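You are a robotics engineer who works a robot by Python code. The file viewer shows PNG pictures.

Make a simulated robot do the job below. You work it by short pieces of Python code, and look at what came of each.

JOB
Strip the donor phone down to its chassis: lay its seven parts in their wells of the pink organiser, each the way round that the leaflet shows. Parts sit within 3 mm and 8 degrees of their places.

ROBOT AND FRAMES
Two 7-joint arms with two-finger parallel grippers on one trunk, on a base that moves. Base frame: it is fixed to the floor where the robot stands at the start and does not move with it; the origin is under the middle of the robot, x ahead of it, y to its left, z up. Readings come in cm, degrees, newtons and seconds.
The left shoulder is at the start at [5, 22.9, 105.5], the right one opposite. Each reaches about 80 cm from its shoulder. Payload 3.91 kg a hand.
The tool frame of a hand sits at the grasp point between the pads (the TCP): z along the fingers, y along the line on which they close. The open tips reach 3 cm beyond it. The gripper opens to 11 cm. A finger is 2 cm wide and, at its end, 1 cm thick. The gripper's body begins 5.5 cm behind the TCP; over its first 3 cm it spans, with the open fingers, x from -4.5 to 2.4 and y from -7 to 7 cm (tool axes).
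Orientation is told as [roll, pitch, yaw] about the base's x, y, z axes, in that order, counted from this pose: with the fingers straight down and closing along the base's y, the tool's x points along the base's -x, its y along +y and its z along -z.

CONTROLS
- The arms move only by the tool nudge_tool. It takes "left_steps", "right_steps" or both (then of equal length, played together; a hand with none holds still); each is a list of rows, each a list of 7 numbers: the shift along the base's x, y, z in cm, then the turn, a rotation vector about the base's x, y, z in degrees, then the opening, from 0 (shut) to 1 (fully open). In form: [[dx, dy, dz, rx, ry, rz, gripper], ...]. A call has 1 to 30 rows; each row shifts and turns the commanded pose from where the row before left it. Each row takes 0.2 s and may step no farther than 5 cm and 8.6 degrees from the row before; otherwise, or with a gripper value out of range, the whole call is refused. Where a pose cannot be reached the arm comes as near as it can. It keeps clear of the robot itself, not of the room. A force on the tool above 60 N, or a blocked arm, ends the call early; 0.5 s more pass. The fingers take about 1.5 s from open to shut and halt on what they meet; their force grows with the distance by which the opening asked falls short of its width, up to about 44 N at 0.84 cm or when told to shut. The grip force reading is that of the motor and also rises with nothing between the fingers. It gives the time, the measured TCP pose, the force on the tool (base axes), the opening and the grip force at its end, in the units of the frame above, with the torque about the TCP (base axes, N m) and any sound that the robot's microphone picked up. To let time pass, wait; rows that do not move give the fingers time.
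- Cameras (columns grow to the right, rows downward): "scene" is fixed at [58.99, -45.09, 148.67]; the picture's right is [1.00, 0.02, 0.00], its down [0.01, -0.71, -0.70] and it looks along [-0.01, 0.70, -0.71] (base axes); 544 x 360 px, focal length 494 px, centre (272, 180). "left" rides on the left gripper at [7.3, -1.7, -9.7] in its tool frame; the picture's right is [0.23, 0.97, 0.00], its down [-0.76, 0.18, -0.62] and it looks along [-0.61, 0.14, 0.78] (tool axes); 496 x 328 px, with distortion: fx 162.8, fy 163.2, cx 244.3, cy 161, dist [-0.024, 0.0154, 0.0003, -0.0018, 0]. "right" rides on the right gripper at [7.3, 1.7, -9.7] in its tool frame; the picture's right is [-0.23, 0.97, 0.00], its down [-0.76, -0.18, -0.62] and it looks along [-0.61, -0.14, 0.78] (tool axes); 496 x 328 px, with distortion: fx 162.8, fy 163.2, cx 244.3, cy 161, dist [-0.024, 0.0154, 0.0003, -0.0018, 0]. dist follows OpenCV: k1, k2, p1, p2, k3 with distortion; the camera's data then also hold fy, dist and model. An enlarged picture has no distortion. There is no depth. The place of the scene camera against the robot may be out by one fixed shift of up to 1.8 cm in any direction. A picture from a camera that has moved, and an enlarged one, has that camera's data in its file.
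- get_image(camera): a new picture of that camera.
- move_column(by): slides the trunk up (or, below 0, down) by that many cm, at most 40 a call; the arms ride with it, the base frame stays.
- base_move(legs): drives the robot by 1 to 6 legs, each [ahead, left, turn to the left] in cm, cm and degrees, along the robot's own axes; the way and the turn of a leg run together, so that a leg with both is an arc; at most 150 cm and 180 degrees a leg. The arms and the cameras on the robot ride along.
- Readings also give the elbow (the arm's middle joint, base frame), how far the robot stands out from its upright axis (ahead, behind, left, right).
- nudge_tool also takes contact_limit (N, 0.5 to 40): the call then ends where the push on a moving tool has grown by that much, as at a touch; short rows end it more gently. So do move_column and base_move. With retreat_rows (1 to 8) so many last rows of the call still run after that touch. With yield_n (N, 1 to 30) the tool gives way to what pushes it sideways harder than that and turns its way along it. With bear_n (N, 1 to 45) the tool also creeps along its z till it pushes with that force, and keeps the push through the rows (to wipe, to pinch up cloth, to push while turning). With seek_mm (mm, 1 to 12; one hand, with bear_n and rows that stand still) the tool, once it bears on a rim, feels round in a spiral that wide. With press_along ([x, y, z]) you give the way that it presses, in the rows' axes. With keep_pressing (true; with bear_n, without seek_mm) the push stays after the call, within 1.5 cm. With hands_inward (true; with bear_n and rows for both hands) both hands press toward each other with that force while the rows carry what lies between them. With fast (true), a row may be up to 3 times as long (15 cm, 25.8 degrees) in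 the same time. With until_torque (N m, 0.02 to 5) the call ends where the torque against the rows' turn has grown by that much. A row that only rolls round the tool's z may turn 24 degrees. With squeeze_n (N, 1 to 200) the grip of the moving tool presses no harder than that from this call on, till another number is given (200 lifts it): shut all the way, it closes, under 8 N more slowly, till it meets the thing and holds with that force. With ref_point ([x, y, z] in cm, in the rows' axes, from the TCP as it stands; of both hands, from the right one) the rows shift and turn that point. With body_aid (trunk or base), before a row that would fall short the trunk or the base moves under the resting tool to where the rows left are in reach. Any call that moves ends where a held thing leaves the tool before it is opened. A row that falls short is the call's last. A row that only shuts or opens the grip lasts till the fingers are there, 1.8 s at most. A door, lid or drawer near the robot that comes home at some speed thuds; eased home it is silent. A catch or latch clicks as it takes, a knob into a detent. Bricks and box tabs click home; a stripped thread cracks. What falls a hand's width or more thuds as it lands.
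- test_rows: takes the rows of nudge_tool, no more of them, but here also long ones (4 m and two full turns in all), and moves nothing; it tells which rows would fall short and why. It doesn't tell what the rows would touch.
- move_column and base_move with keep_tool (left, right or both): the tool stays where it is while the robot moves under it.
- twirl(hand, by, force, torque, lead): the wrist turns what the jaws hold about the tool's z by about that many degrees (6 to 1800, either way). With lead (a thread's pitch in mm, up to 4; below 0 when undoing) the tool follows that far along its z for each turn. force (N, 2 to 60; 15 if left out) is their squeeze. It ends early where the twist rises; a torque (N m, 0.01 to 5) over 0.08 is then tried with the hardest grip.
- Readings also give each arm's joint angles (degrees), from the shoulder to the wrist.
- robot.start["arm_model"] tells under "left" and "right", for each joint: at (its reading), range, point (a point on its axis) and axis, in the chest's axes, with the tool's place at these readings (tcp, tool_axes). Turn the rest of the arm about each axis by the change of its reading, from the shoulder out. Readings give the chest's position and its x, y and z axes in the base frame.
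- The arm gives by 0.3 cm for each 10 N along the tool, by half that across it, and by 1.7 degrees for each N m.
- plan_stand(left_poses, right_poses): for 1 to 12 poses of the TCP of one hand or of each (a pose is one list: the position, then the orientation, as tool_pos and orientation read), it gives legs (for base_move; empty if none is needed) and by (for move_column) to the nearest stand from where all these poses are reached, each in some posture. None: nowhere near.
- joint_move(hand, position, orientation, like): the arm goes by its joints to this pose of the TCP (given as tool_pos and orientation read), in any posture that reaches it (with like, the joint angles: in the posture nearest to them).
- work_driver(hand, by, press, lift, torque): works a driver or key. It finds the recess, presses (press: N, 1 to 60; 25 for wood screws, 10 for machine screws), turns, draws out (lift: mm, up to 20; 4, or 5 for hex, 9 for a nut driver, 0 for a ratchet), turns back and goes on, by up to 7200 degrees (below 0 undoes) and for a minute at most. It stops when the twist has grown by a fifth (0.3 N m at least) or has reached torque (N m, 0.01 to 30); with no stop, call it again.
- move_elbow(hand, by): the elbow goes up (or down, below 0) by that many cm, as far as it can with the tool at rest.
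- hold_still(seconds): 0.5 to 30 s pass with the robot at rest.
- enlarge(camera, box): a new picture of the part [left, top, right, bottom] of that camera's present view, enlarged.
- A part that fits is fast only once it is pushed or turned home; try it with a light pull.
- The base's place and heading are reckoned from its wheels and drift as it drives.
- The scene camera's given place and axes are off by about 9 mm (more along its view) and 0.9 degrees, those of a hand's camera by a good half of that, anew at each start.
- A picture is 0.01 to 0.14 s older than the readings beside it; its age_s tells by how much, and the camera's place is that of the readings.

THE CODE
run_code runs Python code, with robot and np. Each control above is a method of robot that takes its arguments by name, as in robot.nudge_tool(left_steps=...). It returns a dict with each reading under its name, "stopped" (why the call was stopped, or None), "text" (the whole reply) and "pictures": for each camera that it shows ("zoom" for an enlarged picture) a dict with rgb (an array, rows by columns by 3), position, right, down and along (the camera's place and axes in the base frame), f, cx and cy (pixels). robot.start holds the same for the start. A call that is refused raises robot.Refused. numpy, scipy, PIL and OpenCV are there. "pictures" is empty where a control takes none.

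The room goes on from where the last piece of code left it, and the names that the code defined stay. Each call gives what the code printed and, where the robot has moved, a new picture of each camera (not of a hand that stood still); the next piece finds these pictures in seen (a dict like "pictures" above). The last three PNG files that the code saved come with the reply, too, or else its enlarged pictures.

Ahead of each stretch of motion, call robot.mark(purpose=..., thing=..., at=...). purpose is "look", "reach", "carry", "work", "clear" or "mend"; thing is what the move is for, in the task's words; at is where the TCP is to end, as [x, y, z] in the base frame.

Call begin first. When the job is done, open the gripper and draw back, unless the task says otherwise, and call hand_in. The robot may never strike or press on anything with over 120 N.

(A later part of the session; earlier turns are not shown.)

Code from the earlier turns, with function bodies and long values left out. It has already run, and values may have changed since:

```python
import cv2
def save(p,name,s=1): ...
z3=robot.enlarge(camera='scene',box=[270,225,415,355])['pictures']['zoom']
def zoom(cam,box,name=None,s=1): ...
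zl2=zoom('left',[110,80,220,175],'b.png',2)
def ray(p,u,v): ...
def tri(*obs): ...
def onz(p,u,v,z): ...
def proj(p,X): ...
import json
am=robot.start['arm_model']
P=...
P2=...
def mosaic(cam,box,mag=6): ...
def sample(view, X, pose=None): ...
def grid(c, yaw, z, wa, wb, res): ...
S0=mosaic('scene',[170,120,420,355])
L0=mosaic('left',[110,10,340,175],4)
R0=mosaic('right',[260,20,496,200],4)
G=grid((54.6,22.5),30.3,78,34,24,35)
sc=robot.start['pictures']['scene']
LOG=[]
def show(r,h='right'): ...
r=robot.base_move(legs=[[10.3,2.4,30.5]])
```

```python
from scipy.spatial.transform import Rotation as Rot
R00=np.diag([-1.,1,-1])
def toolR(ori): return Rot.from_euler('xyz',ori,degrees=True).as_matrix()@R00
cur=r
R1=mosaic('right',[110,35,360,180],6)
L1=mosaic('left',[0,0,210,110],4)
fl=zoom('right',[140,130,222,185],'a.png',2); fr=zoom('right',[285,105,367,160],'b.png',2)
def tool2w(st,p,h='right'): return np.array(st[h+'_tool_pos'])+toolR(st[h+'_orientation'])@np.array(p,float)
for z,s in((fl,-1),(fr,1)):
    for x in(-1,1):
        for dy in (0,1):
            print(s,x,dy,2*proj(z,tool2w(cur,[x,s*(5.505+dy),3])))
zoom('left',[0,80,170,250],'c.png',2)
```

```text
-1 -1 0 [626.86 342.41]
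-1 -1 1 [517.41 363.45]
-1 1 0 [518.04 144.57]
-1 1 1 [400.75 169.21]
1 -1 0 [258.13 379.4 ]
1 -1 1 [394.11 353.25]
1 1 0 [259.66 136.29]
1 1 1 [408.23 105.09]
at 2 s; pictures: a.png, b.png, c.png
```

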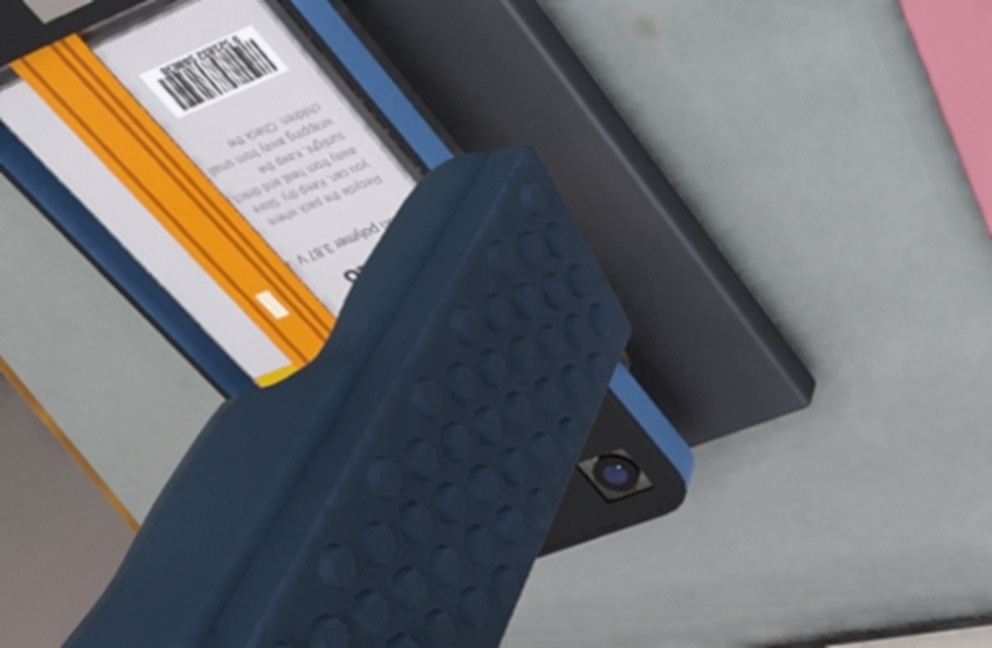

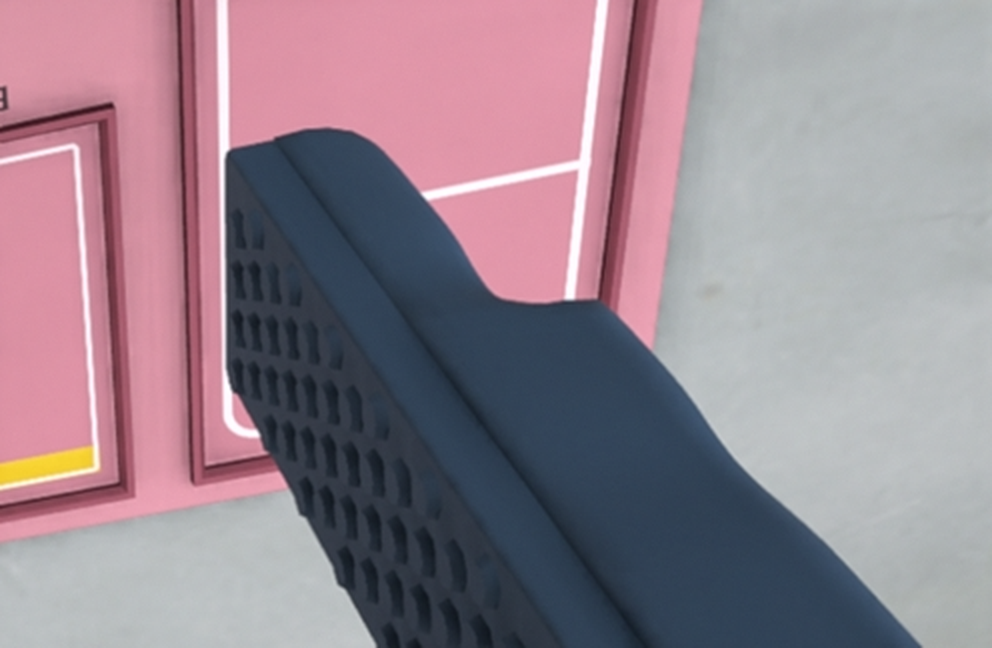

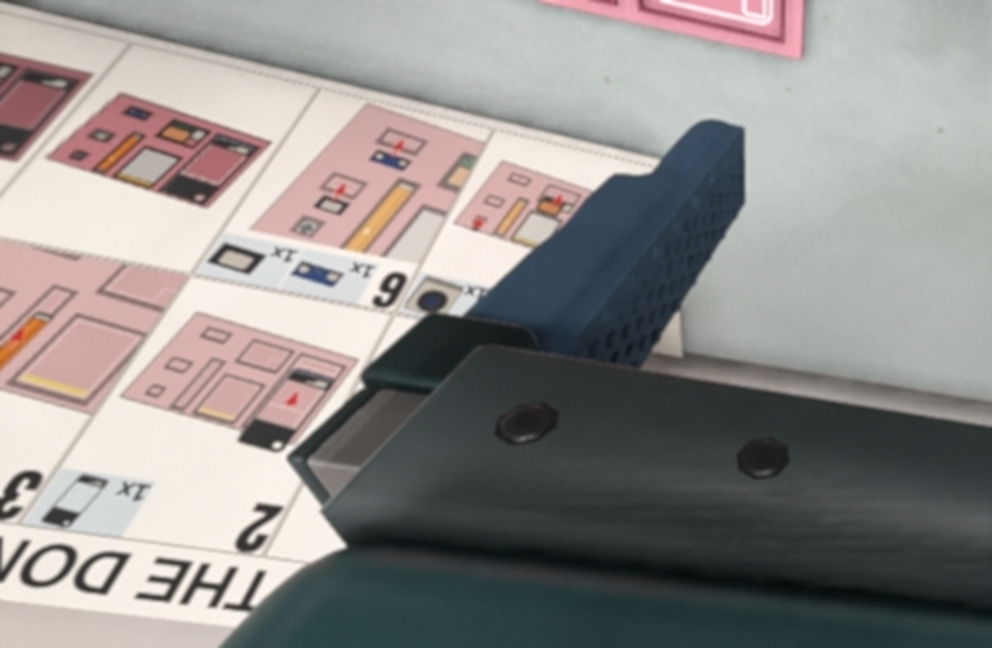

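```python
from scipy.optimize import least_squares
from scipy import ndimage as ndi
VIEWS={}
def addview(name,cam,pics,st=None,epoch=1):
    p=pics[0]; R=np.c_[p['right'],p['down'],p['along']]; U,_,Vt=np.linalg.svd(R); R=U@Vt
    VIEWS[name]=dict(cam=cam,pics=pics,o=np.array(p['position'],float),R=R,epoch=epoch,st=None if st is None else {k:v for k,v in st.items() if k!='pictures'},d=np.zeros(6))
addview('S','scene',S0); addview('L0','left',L0,robot.start,0); addview('R0','right',R0,robot.start,0); addview('R1','right',R1,cur); addview('L1','left',L1,cur)
CAL={'scene':np.zeros(6),'left':np.zeros(6),'right':np.zeros(6),'drift':np.zeros(3)}
def vpose(name,cal=None,dv=None):
    cal=cal or CAL; v=VIEWS[name]; c=cal[v['cam']]+(v['d'] if dv is None else dv)
    o=v['o']+v['R']@c[:3]; R=v['R']@Rot.from_rotvec(np.radians(c[3:])).as_matrix()
    if v['epoch']==0:
        D=Rot.from_euler('z',cal['drift'][2],degrees=True).as_matrix(); o=D@o+np.r_[cal['drift'][:2],0]; R=D@R
    return o,R
def rect(name,G): return sample(VIEWS[name]['pics'],G,vpose(name))
def tonorm(name,X):
    o,R=vpose(name); d=(np.asarray(X)-o)@R; return d[...,:2]/d[...,2:]
G=grid((54.6,22.5),30.3,78,34,24,35); REF=rect('S',G)
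FW=[(169,153),(137,294),(374,294),(137,624),(374,624),(477,385),(675,384),(791,110),(791,472),(968,163),(968,381),(873,676),(956,674),(470,611),(530,609),(532,545),(681,544),(681,688),(470,688),(142,678),(370,678),(370,126)]
FT=[(254,735),(574,734),(574,433),(790,515),(967,221),(967,444),(912,726)]
def chan(im,kind):
    g=im[...,1].astype(np.float32); bg=cv2.medianBlur(np.ascontiguousarray(im[...,1]),41).astype(np.float32)
    c=np.clip(g-bg-4,0,None) if kind=='w' else np.clip(bg-g-4,0,None)
    return cv2.GaussianBlur(c,(0,0),1.2)
def subpix(res):
    _,m,_,(x,y)=cv2.minMaxLoc(res)
    if 0<x<res.shape[1]-1 and 0<y<res.shape[0]-1:
        fx=(res[y,x-1]-res[y,x+1])/(2*(res[y,x-1]-2*m+res[y,x+1])+1e-9); fy=(res[y-1,x]-res[y+1,x])/(2*(res[y-1,x]-2*m+res[y+1,x])+1e-9)
        return x+fx,y+fy,m
    return x,y,0
OBS={}  # (view,pt)->(xy,sigma_rad)
PTS={}
FEAT=[('o%d'%i,p,'w',(24,24) if i in(0,9,11,12) else (44,26) if i==10 else (26,18) if i in (7,8) else (20,20)) for i,p in enumerate(FW)]+[('t%d'%i,p,'t',(48,11)) for i,p in enumerate(FT)]
for n,p,k,h in FEAT:
    PTS[n]=G[p[1],p[0]].copy(); OBS[('S',n)]=(tonorm('S',PTS[n]),0.0003)
REFC={k:chan(REF,k) for k in 'wt'}
def orgwarp():
    src=np.array([p for n,p,k,h in FEAT],np.float32); dst=np.array([PTS[n][:2] for n,p,k,h in FEAT],np.float32)
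    Hm,_=cv2.findHomography(src,dst); yy,xx=np.mgrid[:REF.shape[0],:REF.shape[1]]
    q=np.stack([xx,yy,np.ones_like(xx)],-1)@Hm.T
    return np.dstack([q[...,0]/q[...,2],q[...,1]/q[...,2],np.full(xx.shape,PTS['o0'][2])])
def matchorg(name,S=14,thr=0.8,skip=(),sig=None):
    Gw=orgwarp(); im=rect(name,Gw); C={k:chan(im,k) for k in 'wt'}; out=[]
    for n,(x,y),k,(hx,hy) in FEAT:
        OBS.pop((name,n),None)
        if n in skip: continue
        T=REFC[k][y-hy:y+hy+1,x-hx:x+hx+1]; W=C[k][y-hy-S:y+hy+S+1,x-hx-S:x+hx+S+1]
        if (im[y-hy:y+hy,x-hx:x+hx].sum(-1)<60).mean()>0.01: continue
        a,b,m=subpix(cv2.matchTemplate(W,T,cv2.TM_CCOEFF_NORMED))
        if m<thr: continue
        X=np.array([ndi.map_coordinates(Gw[...,i],[[y+b-S],[x+a-S]],order=1)[0] for i in range(3)])
        OBS[(name,n)]=(tonorm(name,X),sig or 0.0007); out.append((n,round(a-S,1),round(b-S,1),round(m,2)))
    return out
for v in ('L0','R0','R1','L1'): print(v,matchorg(v,S=36,thr=0.72))
save(rect('R1',G),'a.png')
```

```text
L0 [('o0', np.float32(-2.9), np.float32(-16.2), 0.87), ('o1', np.float32(33.7), np.float32(22.1), 1.0), ('o2', np.float32(-33.0), np.float32(25.0), 1.0), ('o3', np.float32(1.0), np.float32(-2.9), 0.99), ('o4', np.float32(10.3), np.float32(-3.8), 0.99), ('o5', np.float32(11.1), np.float32(-10.1), 0.93), ('o6', np.float32(27.0), np.float32(32.0), 0.99), ('o7', np.float32(17.5), np.float32(-16.4), 0.84), ('o8', np.float32(21.3), np.float32(-8.3), 0.93), ('o9', np.float32(22.1), np.float32(-14.8), 0.89), ('o10', np.float32(24.4), np.float32(-11.0), 0.89), ('o12', np.float32(27.4), np.float32(-5.8), 0.94), ('o13', np.float32(13.6), np.float32(-4.7), 0.96), ('o14', np.float32(15.3), np.float32(-5.0), 0.97), ('o15', np.float32(14.9), np.float32(-6.6), 0.96), ('o16', np.float32(19.6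), np.float32(-7.0), 0.91), ('o17', np.float32(20.8), np.float32(-3.8), 0.91), ('o18', np.float32(14.1), np.float32(-2.9), 0.95), ('o19', np.float32(2.0), np.float32(-1.4), 0.99), ('o20', np.float32(11.0), np.float32(-2.6), 0.97), ('o21', np.float32(4.7), np.float32(-16.7), 0.95), ('t0', np.float32(7.3), np.float32(-0.3), 0.88), ('t1', np.float32(18.6), np.float32(-1.9), 0.86), ('t2', np.float32(15.5), np.float32(-9.0), 0.86), ('t3', np.float32(22.6), np.float32(-7.6), 0.86), ('t4', np.float32(23.5), np.float32(-13.8), 0.82), ('t5', np.float32(25.9), np.float32(-9.3), 0.85), ('t6', np.float32(27.6), np.float32(-4.2), 0.86)]
R0 [('o0', np.float32(20.6), np.float32(-31.0), 1.0), ('o1', np.float32(6.0), np.float32(19.1), 0.79), ('o2', np.float32(-12.0), np.float32(2.4), 0.79), ('o5', np.float32(24.0), np.float32(16.8), 1.0), ('o8', np.float32(7.0), np.float32(16.2), 0.95), ('o9', np.float32(9.0), np.float32(21.0), 1.0), ('o15', np.float32(12.5), np.float32(27.7), 1.0), ('t0', np.float32(0.0), np.float32(34.9), 0.82), ('t2', np.float32(-21.5), np.float32(-19.0), 1.0), ('t3', np.float32(-7.0), np.float32(21.9), 1.0), ('t6', np.float32(14.5), np.float32(-33.0), 1.0)]
R1 [('o1', np.float32(33.4), np.float32(7.0), 1.0), ('o2', np.float32(-30.0), np.float32(-21.0), 0.9), ('o3', np.float32(4.3), np.float32(-24.7), 0.99), ('o4', np.float32(12.8), np.float32(-25.0), 1.0), ('o5', np.float32(14.2), np.float32(-31.0), 0.98), ('o6', np.float32(27.0), np.float32(31.9), 1.0), ('o8', np.float32(24.4), np.float32(-29.3), 0.95), ('o10', np.float32(29.2), np.float32(-31.9), 0.92), ('o11', np.float32(28.3), np.float32(-25.6), 0.96), ('o12', np.float32(30.4), np.float32(-26.0), 0.95), ('o13', np.float32(15.9), np.float32(-26.4), 0.99), ('o14', np.float32(17.5), np.float32(-26.3), 0.99), ('o15',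 np.float32(-18.0), np.float32(7.0), 1.0), ('o16', np.float32(21.9), np.float32(-27.8), 0.96), ('o17', np.float32(23.0), np.float32(-24.3), 0.94), ('o18', np.float32(16.7), np.float32(-23.9), 0.98), ('o19', np.float32(5.1), np.float32(-23.4), 0.99), ('t0', np.float32(9.7), np.float32(-22.2), 0.91), ('t1', np.float32(20.8), np.float32(-22.9), 0.89), ('t2', np.float32(18.2), np.float32(-30.2), 0.9), ('t3', np.float32(2.0), np.float32(4.0), 1.0), ('t4', np.float32(28.5), np.float32(-35.2), 0.88), ('t5', np.float32(29.6), np.float32(-30.7), 0.91), ('t6', np.float32(30.2), np.float32(-24.8), 0.92)]
L1 [('o1', np.float32(-14.9), np.float32(-0.3), 0.79), ('o3', np.float32(-10.9), np.float32(5.2), 0.76)]
at 2 s; pictures: a.png
```

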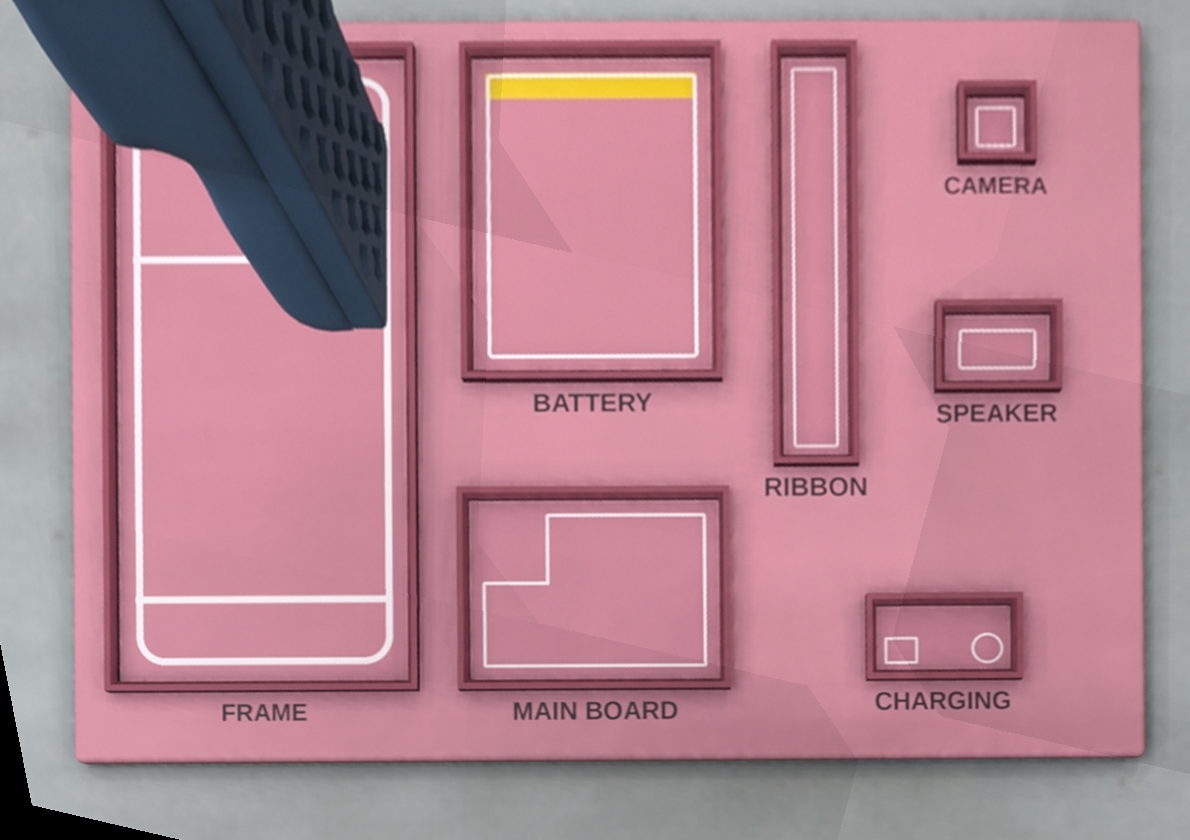

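```python
rng=np.random.default_rng(0)
def chan(im,kind):
    g=im[...,1].astype(np.float32); bg=cv2.medianBlur(np.ascontiguousarray(im[...,1]),41).astype(np.float32)
    c=np.clip(g-bg-4,0,None) if kind=='w' else np.clip(bg-g-4,0,None)
    return cv2.GaussianBlur(c,(0,0),1.2)+rng.normal(0,0.7,c.shape).astype(np.float32)
def pnorm(p,u,v): return np.array([(u-p['cx'])/p['f'],(v-p['cy'])/p.get('fy',p['f'])])
FING=[('R1',-1,1,pnorm(fl,531/2,146/2),11.01),('R1',-1,-1,pnorm(fl,632/2,333/2),11.01),('R1',1,1,pnorm(fr,226/2,152/2),11.01),('R1',1,-1,pnorm(fr,227/2,383/2),11.01)]
EXTRA={'a':0.9,'zt':3.0}
PLANE={}  # point name -> plane group
for n,p,k,h in FEAT: PLANE[n]='org'
def ba(verbose=True):
    names=[n for n in PTS if sum((v,n) in OBS for v in VIEWS)>=(1 if n in PLANE else 2)]
    groups=sorted({PLANE[n] for n in names if n in PLANE}); vs=list(VIEWS)
    x0=np.r_[CAL['scene'],CAL['left'],CAL['right'],CAL['drift'],EXTRA['a'],EXTRA['zt'],np.concatenate([VIEWS[v]['d'] for v in vs]),
             [np.mean([PTS[n][2] for n in names if PLANE.get(n)==g]) for g in groups],np.concatenate([PTS[n] for n in names])]
    idx={n:i for i,n in enumerate(names)}; i0=23+6*len(vs); i1=i0+len(groups)
    ob={v:[(idx[n],)+OBS[(v,n)] for n in names if (v,n) in OBS] for v in vs}
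    ob={v:(np.array([a[0] for a in o]),np.array([a[1] for a in o]),np.array([a[2] for a in o])) for v,o in ob.items() if o}
    pi=np.array([idx[n] for n in names if n in PLANE]); pg=np.array([groups.index(PLANE[n]) for n in names if n in PLANE])
    def f(x,det=False):
        cal={'scene':x[:6],'left':x[6:12],'right':x[12:18],'drift':x[18:21]}; P=x[i1:].reshape(-1,3); res=[];D={}
        res+=[x[:6]/[.7,.7,1.2,.7,.7,.7],x[6:12]/[.35,.35,.35,.4,.4,.4],x[12:18]/[.35,.35,.35,.4,.4,.4],x[18:21]/[.4,.4,.4],[(x[21]-.9)/.1,(x[22]-3)/.03]]
        for j,v in enumerate(vs):
            dv=x[23+6*j:29+6*j]; res.append(dv/[.025,.025,.025,.06,.06,.06]); o,R=vpose(v,cal,dv)
            if v in ob:
                ii,xy,s=ob[v]; d=(P[ii]-o)@R; e=(d[:,:2]/d[:,2:]-xy)/s[:,None]; D[v]=(ii,e.copy())
                nn=np.linalg.norm(e,axis=1,keepdims=True); e=e/np.sqrt(np.sqrt(1+(nn/2)**4)/1)**1 if False else e*np.sqrt(np.log1p((nn/2)**2+1e-12)/((nn/2)**2+1e-12))
                res.append(e.ravel())
        for v,sy,sx,xy,w in FING:
            o,R=vpose(v,cal,np.zeros(6)); d=(tool2w(VIEWS[v]['st'],[sx*x[21],sy*w/2,x[22]],VIEWS[v]['cam'])-o)@R; e=(d[:2]/d[2]-xy)/0.002; res.append(e); D.setdefault('fing',[]).append(e)
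        res.append((P[pi,2]-x[i0+pg])/0.01)
        return D if det else np.concatenate(res)
    s=least_squares(f,x0,method='trf',max_nfev=40); x=s.x
    CAL.update(scene=x[:6],left=x[6:12],right=x[12:18],drift=x[18:21]); EXTRA.update(a=x[21],zt=x[22])
    for j,v in enumerate(vs): VIEWS[v]['d']=x[23+6*j:29+6*j]
    for n,P in zip(names,x[i1:].reshape(-1,3)): PTS[n]=P
    C=np.linalg.inv(s.jac.T@s.jac); sd=np.sqrt(np.diag(C))
    if verbose:
        D=f(x,True); print('cost',round(s.cost,1),{k:v.round(2) for k,v in CAL.items()},EXTRA); print('sd right',sd[12:18],'planes',dict(zip(groups,x[i0:i1].round(2))),sd[i0:i1])
        for v in ob:
            ii,e=D[v]; nn=np.linalg.norm(e,axis=1); print(v,len(ii),'med',np.median(nn).round(2),'d',VIEWS[v]['d'],'bad',[(names[i],round(float(a),1)) for i,a in zip(ii,nn) if a>3.5])
        print('fing',np.array(D['fing']).ravel())
for v in ('L0','R1'): print(v,len(matchorg(v,S=36,thr=0.8)))
for v in ('R0','L1'):
    for k in [k for k in OBS if k[0]==v]: OBS.pop(k)
ba()
for v in ('L0','R0','R1','L1'): print(v,len(matchorg(v,S=30,thr=0.75)))
ba()
```

```text
L0 29
R1 24
cost 5.3 {'scene': array([ 0.71, -0.12,  0.64,  0.55, -0.39, -0.21]), 'left': array([ 0.1 ,  0.11, -0.09, -0.21, -0.36, -0.18]), 'right': array([ 0.08,  0.04, -0.44, -0.  ,  0.02, -0.14]), 'drift': array([0.01, 0.14, 0.02])} {'a': np.float64(0.9742156189608602), 'zt': np.float64(3.003558430355171)}
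sd right [0.07 0.07 0.05 0.23 0.22 0.13] planes {'org': np.float64(80.1)} [0.56]
S 29 med 0.16 d [ 0. -0.  0.  0. -0. -0.] bad []
L0 29 med 0.15 d [ 0.    0.   -0.   -0.   -0.01 -0.  ] bad []
R1 24 med 0.2 d [-0.   -0.   -0.    0.   -0.    0.01] bad []
fing [-0.15  0.16  0.1   0.37  0.09  0.05  0.01 -0.48]
L0 29
R0 26
R1 27
L1 12
cost 11.9 {'scene': array([ 0.67, -0.28,  1.49,  0.52, -0.49, -0.16]), 'left': array([ 0.26,  0.2 ,  0.01, -0.02, -0.77, -0.39]), 'right': array([ 0.13,  0.05, -0.43,  0.06, -0.17, -0.21]), 'drift': array([-0.03,  0.17,  0.03])} {'a': np.float64(0.9730888081677327), 'zt': np.float64(3.0032825577173043)}
sd right [0.03 0.04 0.05 0.1  0.11 0.11] planes {'org': np.float64(80.49)} [0.3]
S 29 med 0.17 d [ 0. -0.  0.  0. -0. -0.] bad []
L0 29 med 0.19 d [ 0.   -0.    0.01 -0.01  0.02 -0.  ] bad []
R0 26 med 0.29 d [-0.    0.   -0.01 -0.01 -0.01 -0.01] bad []
R1 27 med 0.27 d [ 0.   -0.    0.01  0.01  0.    0.01] bad []
L1 12 med 0.28 d [-0.    0.   -0.01  0.01 -0.04 -0.01] bad []
fing [-0.13  0.04  0.1   0.22  0.07  0.15  0.09 -0.32]
at 2 s; pictures: none, as the robot has not moved
```

```python
def ray2(name,xy):
    o,R=vpose(name); d=R@np.r_[xy,1]; return o,d/np.linalg.norm(d)
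def tri2(*obs):
    A=np.zeros((3,3));b=np.zeros(3);rs=[]
    for name,xy in obs:
        o,d=ray2(name,xy);M=np.eye(3)-np.outer(d,d);A+=M;b+=M@o;rs.append((o,M))
    X=np.linalg.solve(A,b)
    return X,[round(float(np.linalg.norm(M@(X-o))),2) for o,M in rs]
print(tri2(('S',pnorm(z3,330,48)),('L0',pnorm(zl2,662/2,518/2)),('R1',pnorm(fl,617/2,474/2))))
Gp=grid((68.8,-1.2),40.3,85,12,20,45)
save(np.hstack([rect('S',Gp),rect('R1',Gp),rect('L0',Gp)]),'a.png')
print({n:PTS[n] for n in ('o1','o2','o3','o4','o9','o10')})
```

```text
(array([72.91,  5.98, 84.1 ]), [0.01, 0.02, 0.03])
{'o1': array([51.12, 34.41, 80.49]), 'o2': array([54.46, 28.74, 80.49]), 'o3': array([43.32, 29.78, 80.49]), 'o4': array([46.66, 24.1 , 80.49]), 'o9': array([65.89, 16.42, 80.49]), 'o10': array([60.76, 13.36, 80.49])}
at 2 s; pictures: a.png
```

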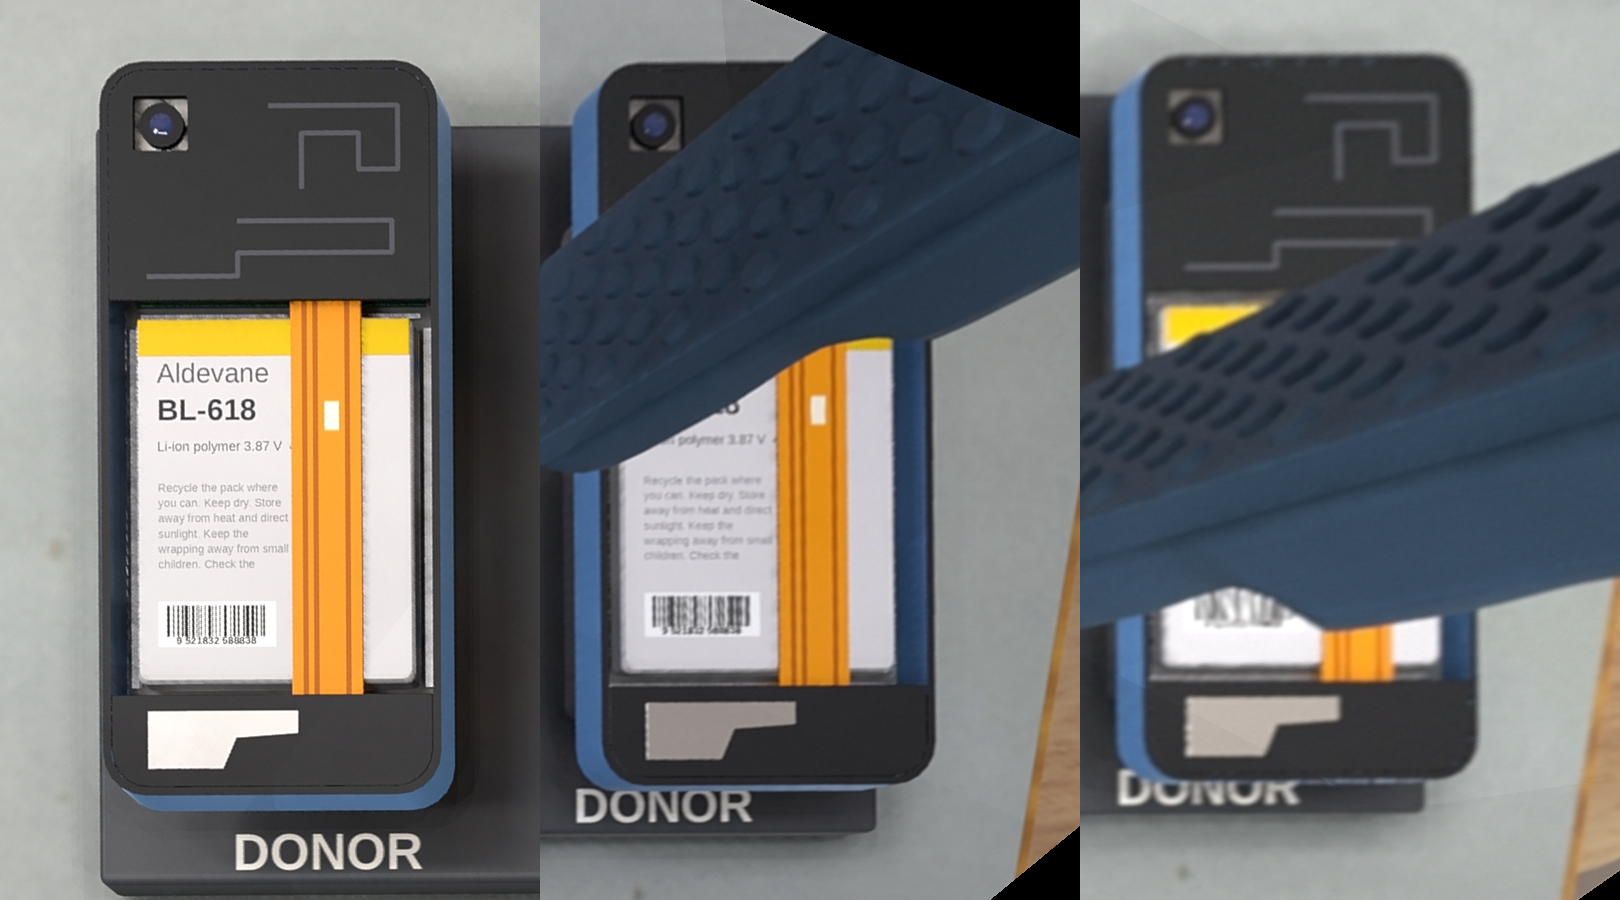

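```python
def path_rows(p0,R0,g0,wps,R1=None,g1=None,step=3.5,blend=2.5,rot_span=(0,1),g_span=(0,1),nmin=3,ease=True):
    P=[np.array(p0,float)]+[np.array(w,float) for w in wps]; pts=[P[0]]
    for i in range(1,len(P)-1):
        a,b,c=P[i-1],P[i],P[i+1]; la,lc=np.linalg.norm(b-a),np.linalg.norm(c-b)
        ra=min(blend,la*(0.5 if i>1 else 0.7)); rc=min(blend,lc*(0.5 if i<len(P)-2 else 0.7))
        s=b+(a-b)/la*ra; e=b+(c-b)/lc*rc
        for t in np.linspace(0,1,12): pts.append((1-t)**2*s+2*t*(1-t)*b+t*t*e)
    pts.append(P[-1]); pts=np.array(pts); L=np.r_[0,np.cumsum(np.linalg.norm(np.diff(pts,axis=0),axis=1))]
    rv=np.zeros(3) if R1 is None else np.degrees(Rot.from_matrix(R1@R0.T).as_rotvec())
    g1=g0 if g1 is None else g1
    n=max(nmin,int(np.ceil(L[-1]/step*(1.5 if ease else 1))))
    while True:
        t=np.linspace(0,1,n+1); s=t*t*(3-2*t) if ease else t
        Q=np.stack([np.interp(s*L[-1],L,pts[:,k]) for k in range(3)],1) if L[-1]>1e-9 else np.tile(pts[0],(n+1,1))
        fr_=np.clip((s-rot_span[0])/(rot_span[1]-rot_span[0]),0,1); fg=np.clip((s-g_span[0])/(g_span[1]-g_span[0]),0,1)
        if np.diff(fr_).max()*np.linalg.norm(rv)<8.3 or n>=30: break
        n+=1
    return [[*map(float,Q[i+1]-Q[i]),*map(float,rv*(fr_[i+1]-fr_[i])),float(g0+(g1-g0)*fg[i+1])] for i in range(n)]
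GRIP=[1.0]
def go(wps,ori=None,g=None,test=False,pre=[],post=[],kw={},**k):
    global cur
    R1=None if ori is None else toolR([0,0,ori] if np.isscalar(ori) else ori)
    rows=pre+path_rows(cur['right_tool_pos'],toolR(cur['right_orientation']),GRIP[0],wps,R1,g,**k)+post
    if test: print(len(rows),robot.test_rows(right_steps=rows)['text']); return
    cur=robot.nudge_tool(right_steps=rows,**kw); GRIP[0]=rows[-1][6]; show(cur)
    for l in cur['text'].split('\n'):
        if not any(l.startswith(s) for s in('t:','left_','right_','trunk','robot x','stands','chest')): print('  >',l)
    return cur
go([[64,3,100],[69,-0.7,92.5]],40.3,0.86,test=True,blend=6)
robot.mark(purpose='reach',thing='frame',at=[69,-0.7,92.5])
go([[64,3,100],[69,-0.7,92.5]],40.3,0.86,blend=6)
R2=mosaic('right',[170,20,330,175],6)+mosaic('right',[320,0,496,180],4); addview('R2','right',R2,cur)
Gp=grid((69,-0.7),40.3,84.2,12,20,45)
save(np.hstack([rect('S',Gp),rect('R1',Gp),rect('R2',Gp)]),'a.png'); save(rect('R2',orgwarp()),'b.png')
```

```text
12 every row is in reach
t 4.9 stopped None | pos [68.99, -0.93, 92.4] ori [0.2, -0.1, 40.0] F [0.0, 0.3, -0.4] T [-0.02, 0.02, -0.02] w 9.5 gf 0.1 q [98.2, 60.1, -90.9, 90.5, -85.7, 96.0, -159.2]
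  > right joints allow a turn about the tool's z of: [330.0, -10.0]
at 5 s; pictures: scene, right, a.png, b.png
```

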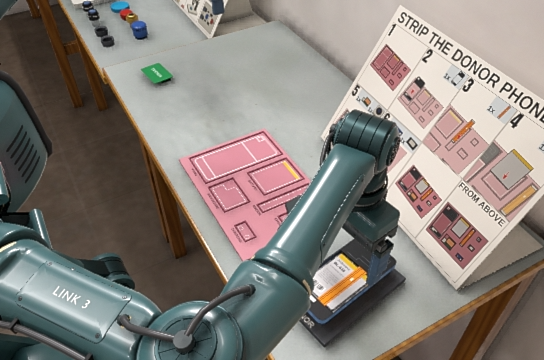

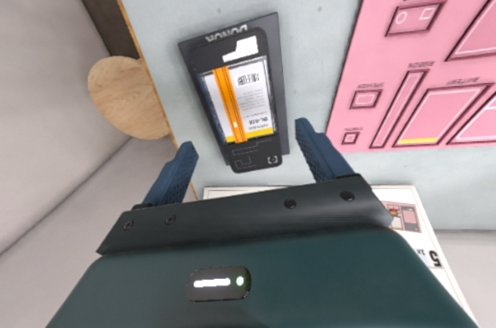

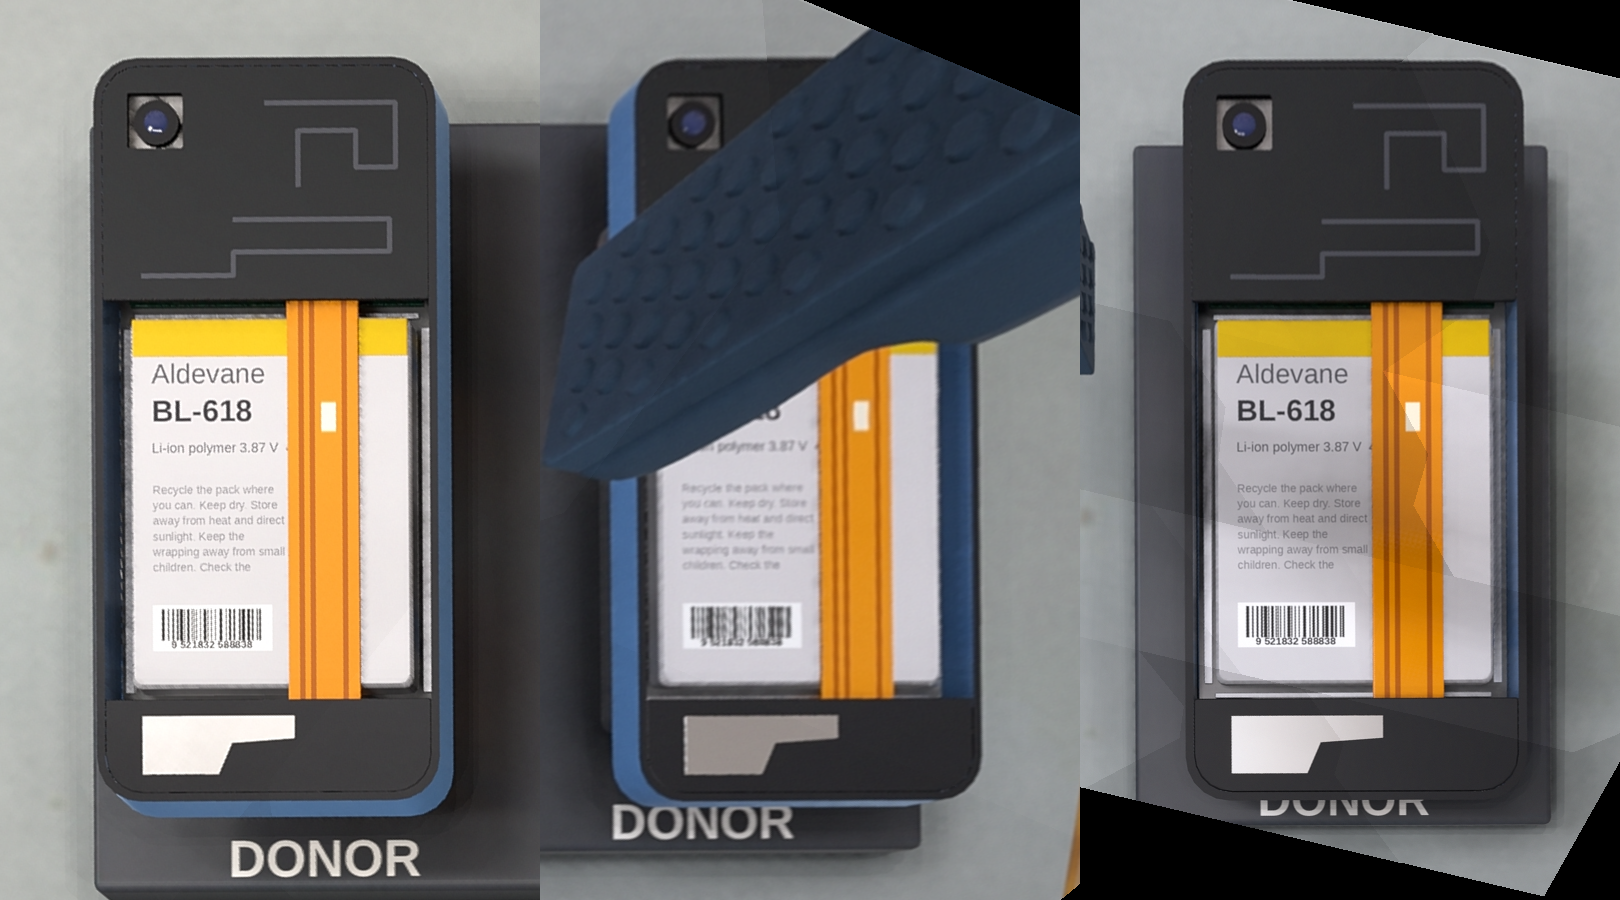

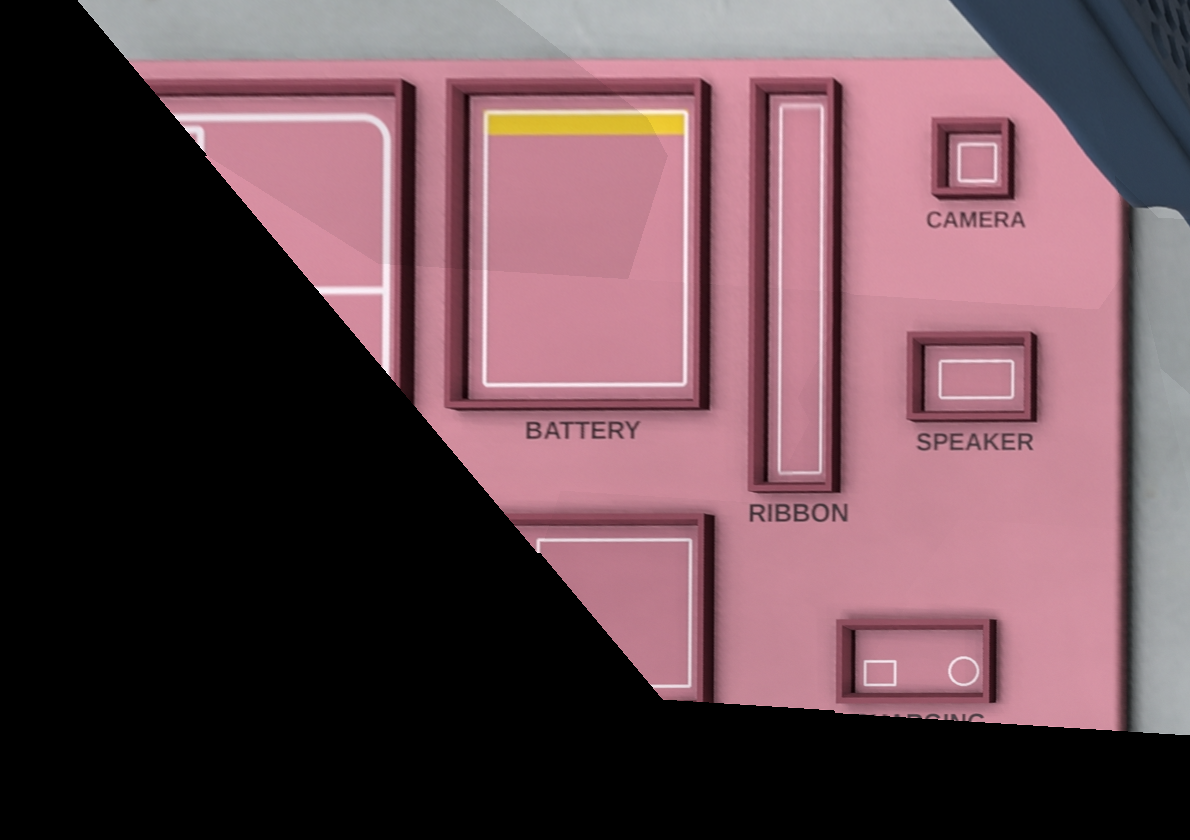

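```python
def gch(im):
    g=im.astype(np.float32).mean(-1); g=np.log(g+20)*60
    return cv2.GaussianBlur(g,(0,0),1.0)-cv2.GaussianBlur(g,(0,0),8)+rng.normal(0,0.2,g.shape).astype(np.float32)
def gat(Gw,x,y): return np.array([ndi.map_coordinates(Gw[...,i],[[y],[x]],order=1)[0] for i in range(3)])
def addfeats(ref,Gw,feats,others,S=12,thr=0.7,plane=None,sig=0.0007):
    A=gch(rect(ref,Gw)); ims={v:rect(v,Gw) for v in others}; B={v:gch(ims[v]) for v in others}
    for n,(x,y),h in feats:
        hx,hy=(h,h) if np.isscalar(h) else h
        PTS[n]=Gw[y,x].copy(); OBS[(ref,n)]=(tonorm(ref,PTS[n]),sig); s=''
        if plane: PLANE[n]=plane
        for v in others:
            OBS.pop((v,n),None)
            a,b,m=subpix(cv2.matchTemplate(B[v][y-hy-S:y+hy+S+1,x-hx-S:x+hx+S+1],A[y-hy:y+hy+1,x-hx:x+hx+1],cv2.TM_CCOEFF_NORMED))
            if m>thr: OBS[(v,n)]=(tonorm(v,gat(Gw,x+a-S,y+b-S)),0.0003 if VIEWS[v]['cam']=='scene' else sig); s+=' %s(%.1f,%.1f|%.2f)'%(v,a-S,b-S,m)
        print(n,s)
print(len(matchorg('R2',S=16)))
addfeats('R2',Gp,[('f0',(152,716),14),('f1',(302,718),14),('f2',(153,772),14),('f3',(236,755),22),('f4',(400,108),16),('f5',(364,150),26),('f6',(245,265),18),('f7',(396,236),22),('f8',(308,136),16)],['S','R1','L0','R0'],plane='ftop',thr=0.75)
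addfeats('R2',Gp,[('rib0',(333,416),(16,22))],['S','R1'])
addfeats('R2',Gp,[('b0',(215,624),(66,30)),('b1',(205,412),(50,16)),('b2',(220,525),(60,40))],['S','R1','R0'],plane='btop',thr=0.6)
ba()
print({n:PTS[n] for n in ('rib0','b0','f0','f4')})
```

```text
12
f0  S(-9.0,0.3|0.98) R1(-7.9,0.1|0.99) L0(-8.1,-1.0|0.95) R0(-9.9,-1.5|0.95)
f1  S(-8.3,-0.1|0.99) R1(-4.7,-0.3|0.98) L0(-1.6,-1.4|0.93) R0(-6.7,-1.9|0.92)
f2  S(-9.0,1.2|1.00) R1(-7.6,1.4|0.98) L0(-8.8,2.9|0.94) R0(-9.8,2.0|0.96)
f3  S(-8.5,1.1|0.99) R1(-5.0,1.0|0.99) L0(-2.8,2.1|0.95) R0(-7.9,2.1|0.96)
f4  S(-8.4,-3.6|0.98) L0(-5.9,-4.6|0.81)
f5  S(-8.5,-3.1|0.98) L0(-6.4,-3.9|0.82)
f6  S(-9.1,-1.7|0.99) L0(-6.6,-2.6|0.87)
f7  S(-8.1,-2.3|0.98)
f8  S(-8.9,-3.1|0.99) L0(-7.1,-3.8|0.84)
rib0  S(-4.3,0.1|0.98)
b0  S(-3.8,3.2|0.92)
b1  S(-4.1,0.5|0.96)
b2  S(-3.8,2.0|0.94)
cost 27.8 {'scene': array([ 0.8 , -0.18,  1.  ,  0.51, -0.48, -0.12]), 'left': array([ 0.4 ,  0.33,  0.08, -0.04, -0.76, -0.36]), 'right': array([ 0.14,  0.03, -0.43, -0.02, -0.19, -0.23]), 'drift': array([-0.13,  0.04, -0.02])} {'a': np.float64(0.9735394525784522), 'zt': np.float64(3.0034424117795027)}
sd right [0.02 0.03 0.05 0.06 0.07 0.08] planes {'btop': np.float64(83.76), 'ftop': np.float64(83.99), 'org': np.float64(80.23)} [0.08 0.07 0.07]
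S 42 med 0.15 d [ 0. -0.  0.  0. -0. -0.] bad []
L0 37 med 0.22 d [ 0.   -0.01  0.02 -0.01  0.04 -0.  ] bad []
R0 30 med 0.29 d [-0.    0.01 -0.02  0.01 -0.    0.01] bad []
R1 31 med 0.28 d [-0.   -0.01  0.02  0.02  0.    0.06] bad []
L1 12 med 0.38 d [ 0.    0.01 -0.02  0.01 -0.06 -0.01] bad []
R2 25 med 0.25 d [ 0.    0.   -0.   -0.04 -0.01 -0.07] bad []
fing [-0.16 -0.01  0.11  0.15  0.11  0.21  0.1  -0.27]
{'rib0': array([70.68, -1.23, 83.83]), 'b0': array([65.36, -2.24, 83.76]), 'f0': array([62.83, -2.51, 83.99]), 'f4': array([76.88,  2.09, 83.99])}
at 5 s; pictures: none, as the robot has not moved
```

```python
def axes(yaw):
    a=np.radians(yaw); return np.array([np.sin(a),-np.cos(a),0]),np.array([np.cos(a),np.sin(a),0])   # right, up
def ruled(im,wa,wb,res,stepc=1):
    im=np.ascontiguousarray(im).copy(); H,W=im.shape[:2]
    for s in np.arange(-np.floor(wa/2/stepc)*stepc,wa/2,stepc):
        x=int(round((s+wa/2)*res)); cv2.line(im,(x,0),(x,8),(0,255,0),1); cv2.putText(im,'%g'%round(s,2),(x-6,22),0,0.4,(0,200,0),1)
    for t in np.arange(-np.floor(wb/2/stepc)*stepc,wb/2,stepc):
        y=int(round((wb/2-t)*res)); cv2.line(im,(0,y),(8,y),(0,255,0),1); cv2.putText(im,'%g'%round(t,2),(10,y+4),0,0.4,(0,200,0),1)
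    return im
def edge(name,c,yaw,z,side,pos,span,win=0.3,sign=0,ch=None,res=200):
    # side 's': edge at s=pos running along t over span ; 't': edge at t=pos running along s
    rt,up=axes(yaw); a=np.arange(pos-win,pos+win,1/res); b=np.linspace(span[0],span[1],40)
    X=np.array([c[0],c[1],z])+(a[None,:,None]*rt+b[:,None,None]*up if side=='s' else a[None,:,None]*up+b[:,None,None]*rt)
    im=rect(name,X).astype(float); pr=(im.mean(-1) if ch is None else im@np.array(ch,float)).mean(0)
    d=ndi.gaussian_filter1d(pr,2,order=1); d=np.abs(d) if sign==0 else d*sign
    return round(float(a[np.argmax(d)]),3)
c0=(69,-0.7)
for v in ('R2',):
    print('left',[edge(v,c0,40.3,83.99,'s',-3.7,sp,sign=-1) for sp in((-6,-4),(-1,1),(3,5),(7,7.6))])
    print('right',[edge(v,c0,40.3,83.99,'s',3.8,sp,sign=1) for sp in((-6,-4),(-1,1),(3,5),(7,7.6))])
    print('top',[edge(v,c0,40.3,83.99,'t',8.6,sp,sign=1) for sp in((-2.5,-1.5),(1.5,2.5))])
    print('bot',[edge(v,c0,40.3,83.99,'t',-7.8,sp,sign=-1) for sp in((-2.7,-2.2),(2.2,2.7))])
# side elevations
def elev(name,p0,dirv,length,z0,z1,res=100):
    s=(np.arange(int(length*res))+.5)/res-length/2; zz=z1-(np.arange(int((z1-z0)*res))+.5)/res
    X=np.array([p0[0],p0[1],0])+s[None,:,None]*dirv+zz[:,None,None]*np.array([0,0,1.])
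    im=np.ascontiguousarray(rect(name,X))
    for z in np.arange(np.ceil(z0*5)/5,z1,0.2):
        y=int((z1-z)*res); cv2.line(im,(0,y),(10,y),(0,255,0),1); cv2.putText(im,'%.1f'%z,(12,y+4),0,0.35,(0,255,0),1)
    return im
rt,up=axes(40.3); C0=np.array([69,-0.7,0])
save(np.vstack([elev('S',C0+rt*3.78,up,12,82,84.6),elev('R1',C0-rt*3.7-up*3,up,12,82,84.6),elev('R0',C0-up*7.8,rt,12,82,84.6)]),'a.png')
oc=np.mean([PTS[n] for n in ('o1','o2','o3','o4')],0); 
ORG=oc.copy(); 
yaws=[np.degrees(np.arctan2(*(PTS[a]-PTS[b])[[1,0]])) for a,b in (('o1','o3'),('o2','o4'),('o7','o8'))]; print(yaws,oc)
Go=grid((54.2,21.8),30.6,80.23,32,22,50); save(ruled(rect('R1',Go),32,22,50),'b.png')
```

```text
left [-3.665, -3.44, -3.715, -3.73]
right [3.605, 3.74, 3.56, 3.94]
top [8.88, 8.87]
bot [-7.59, -7.57]
[np.float64(30.669931651922806), np.float64(30.713707917270902), np.float64(30.73893399975152)] [48.98 29.4  80.23]
at 5 s; pictures: a.png, b.png
```

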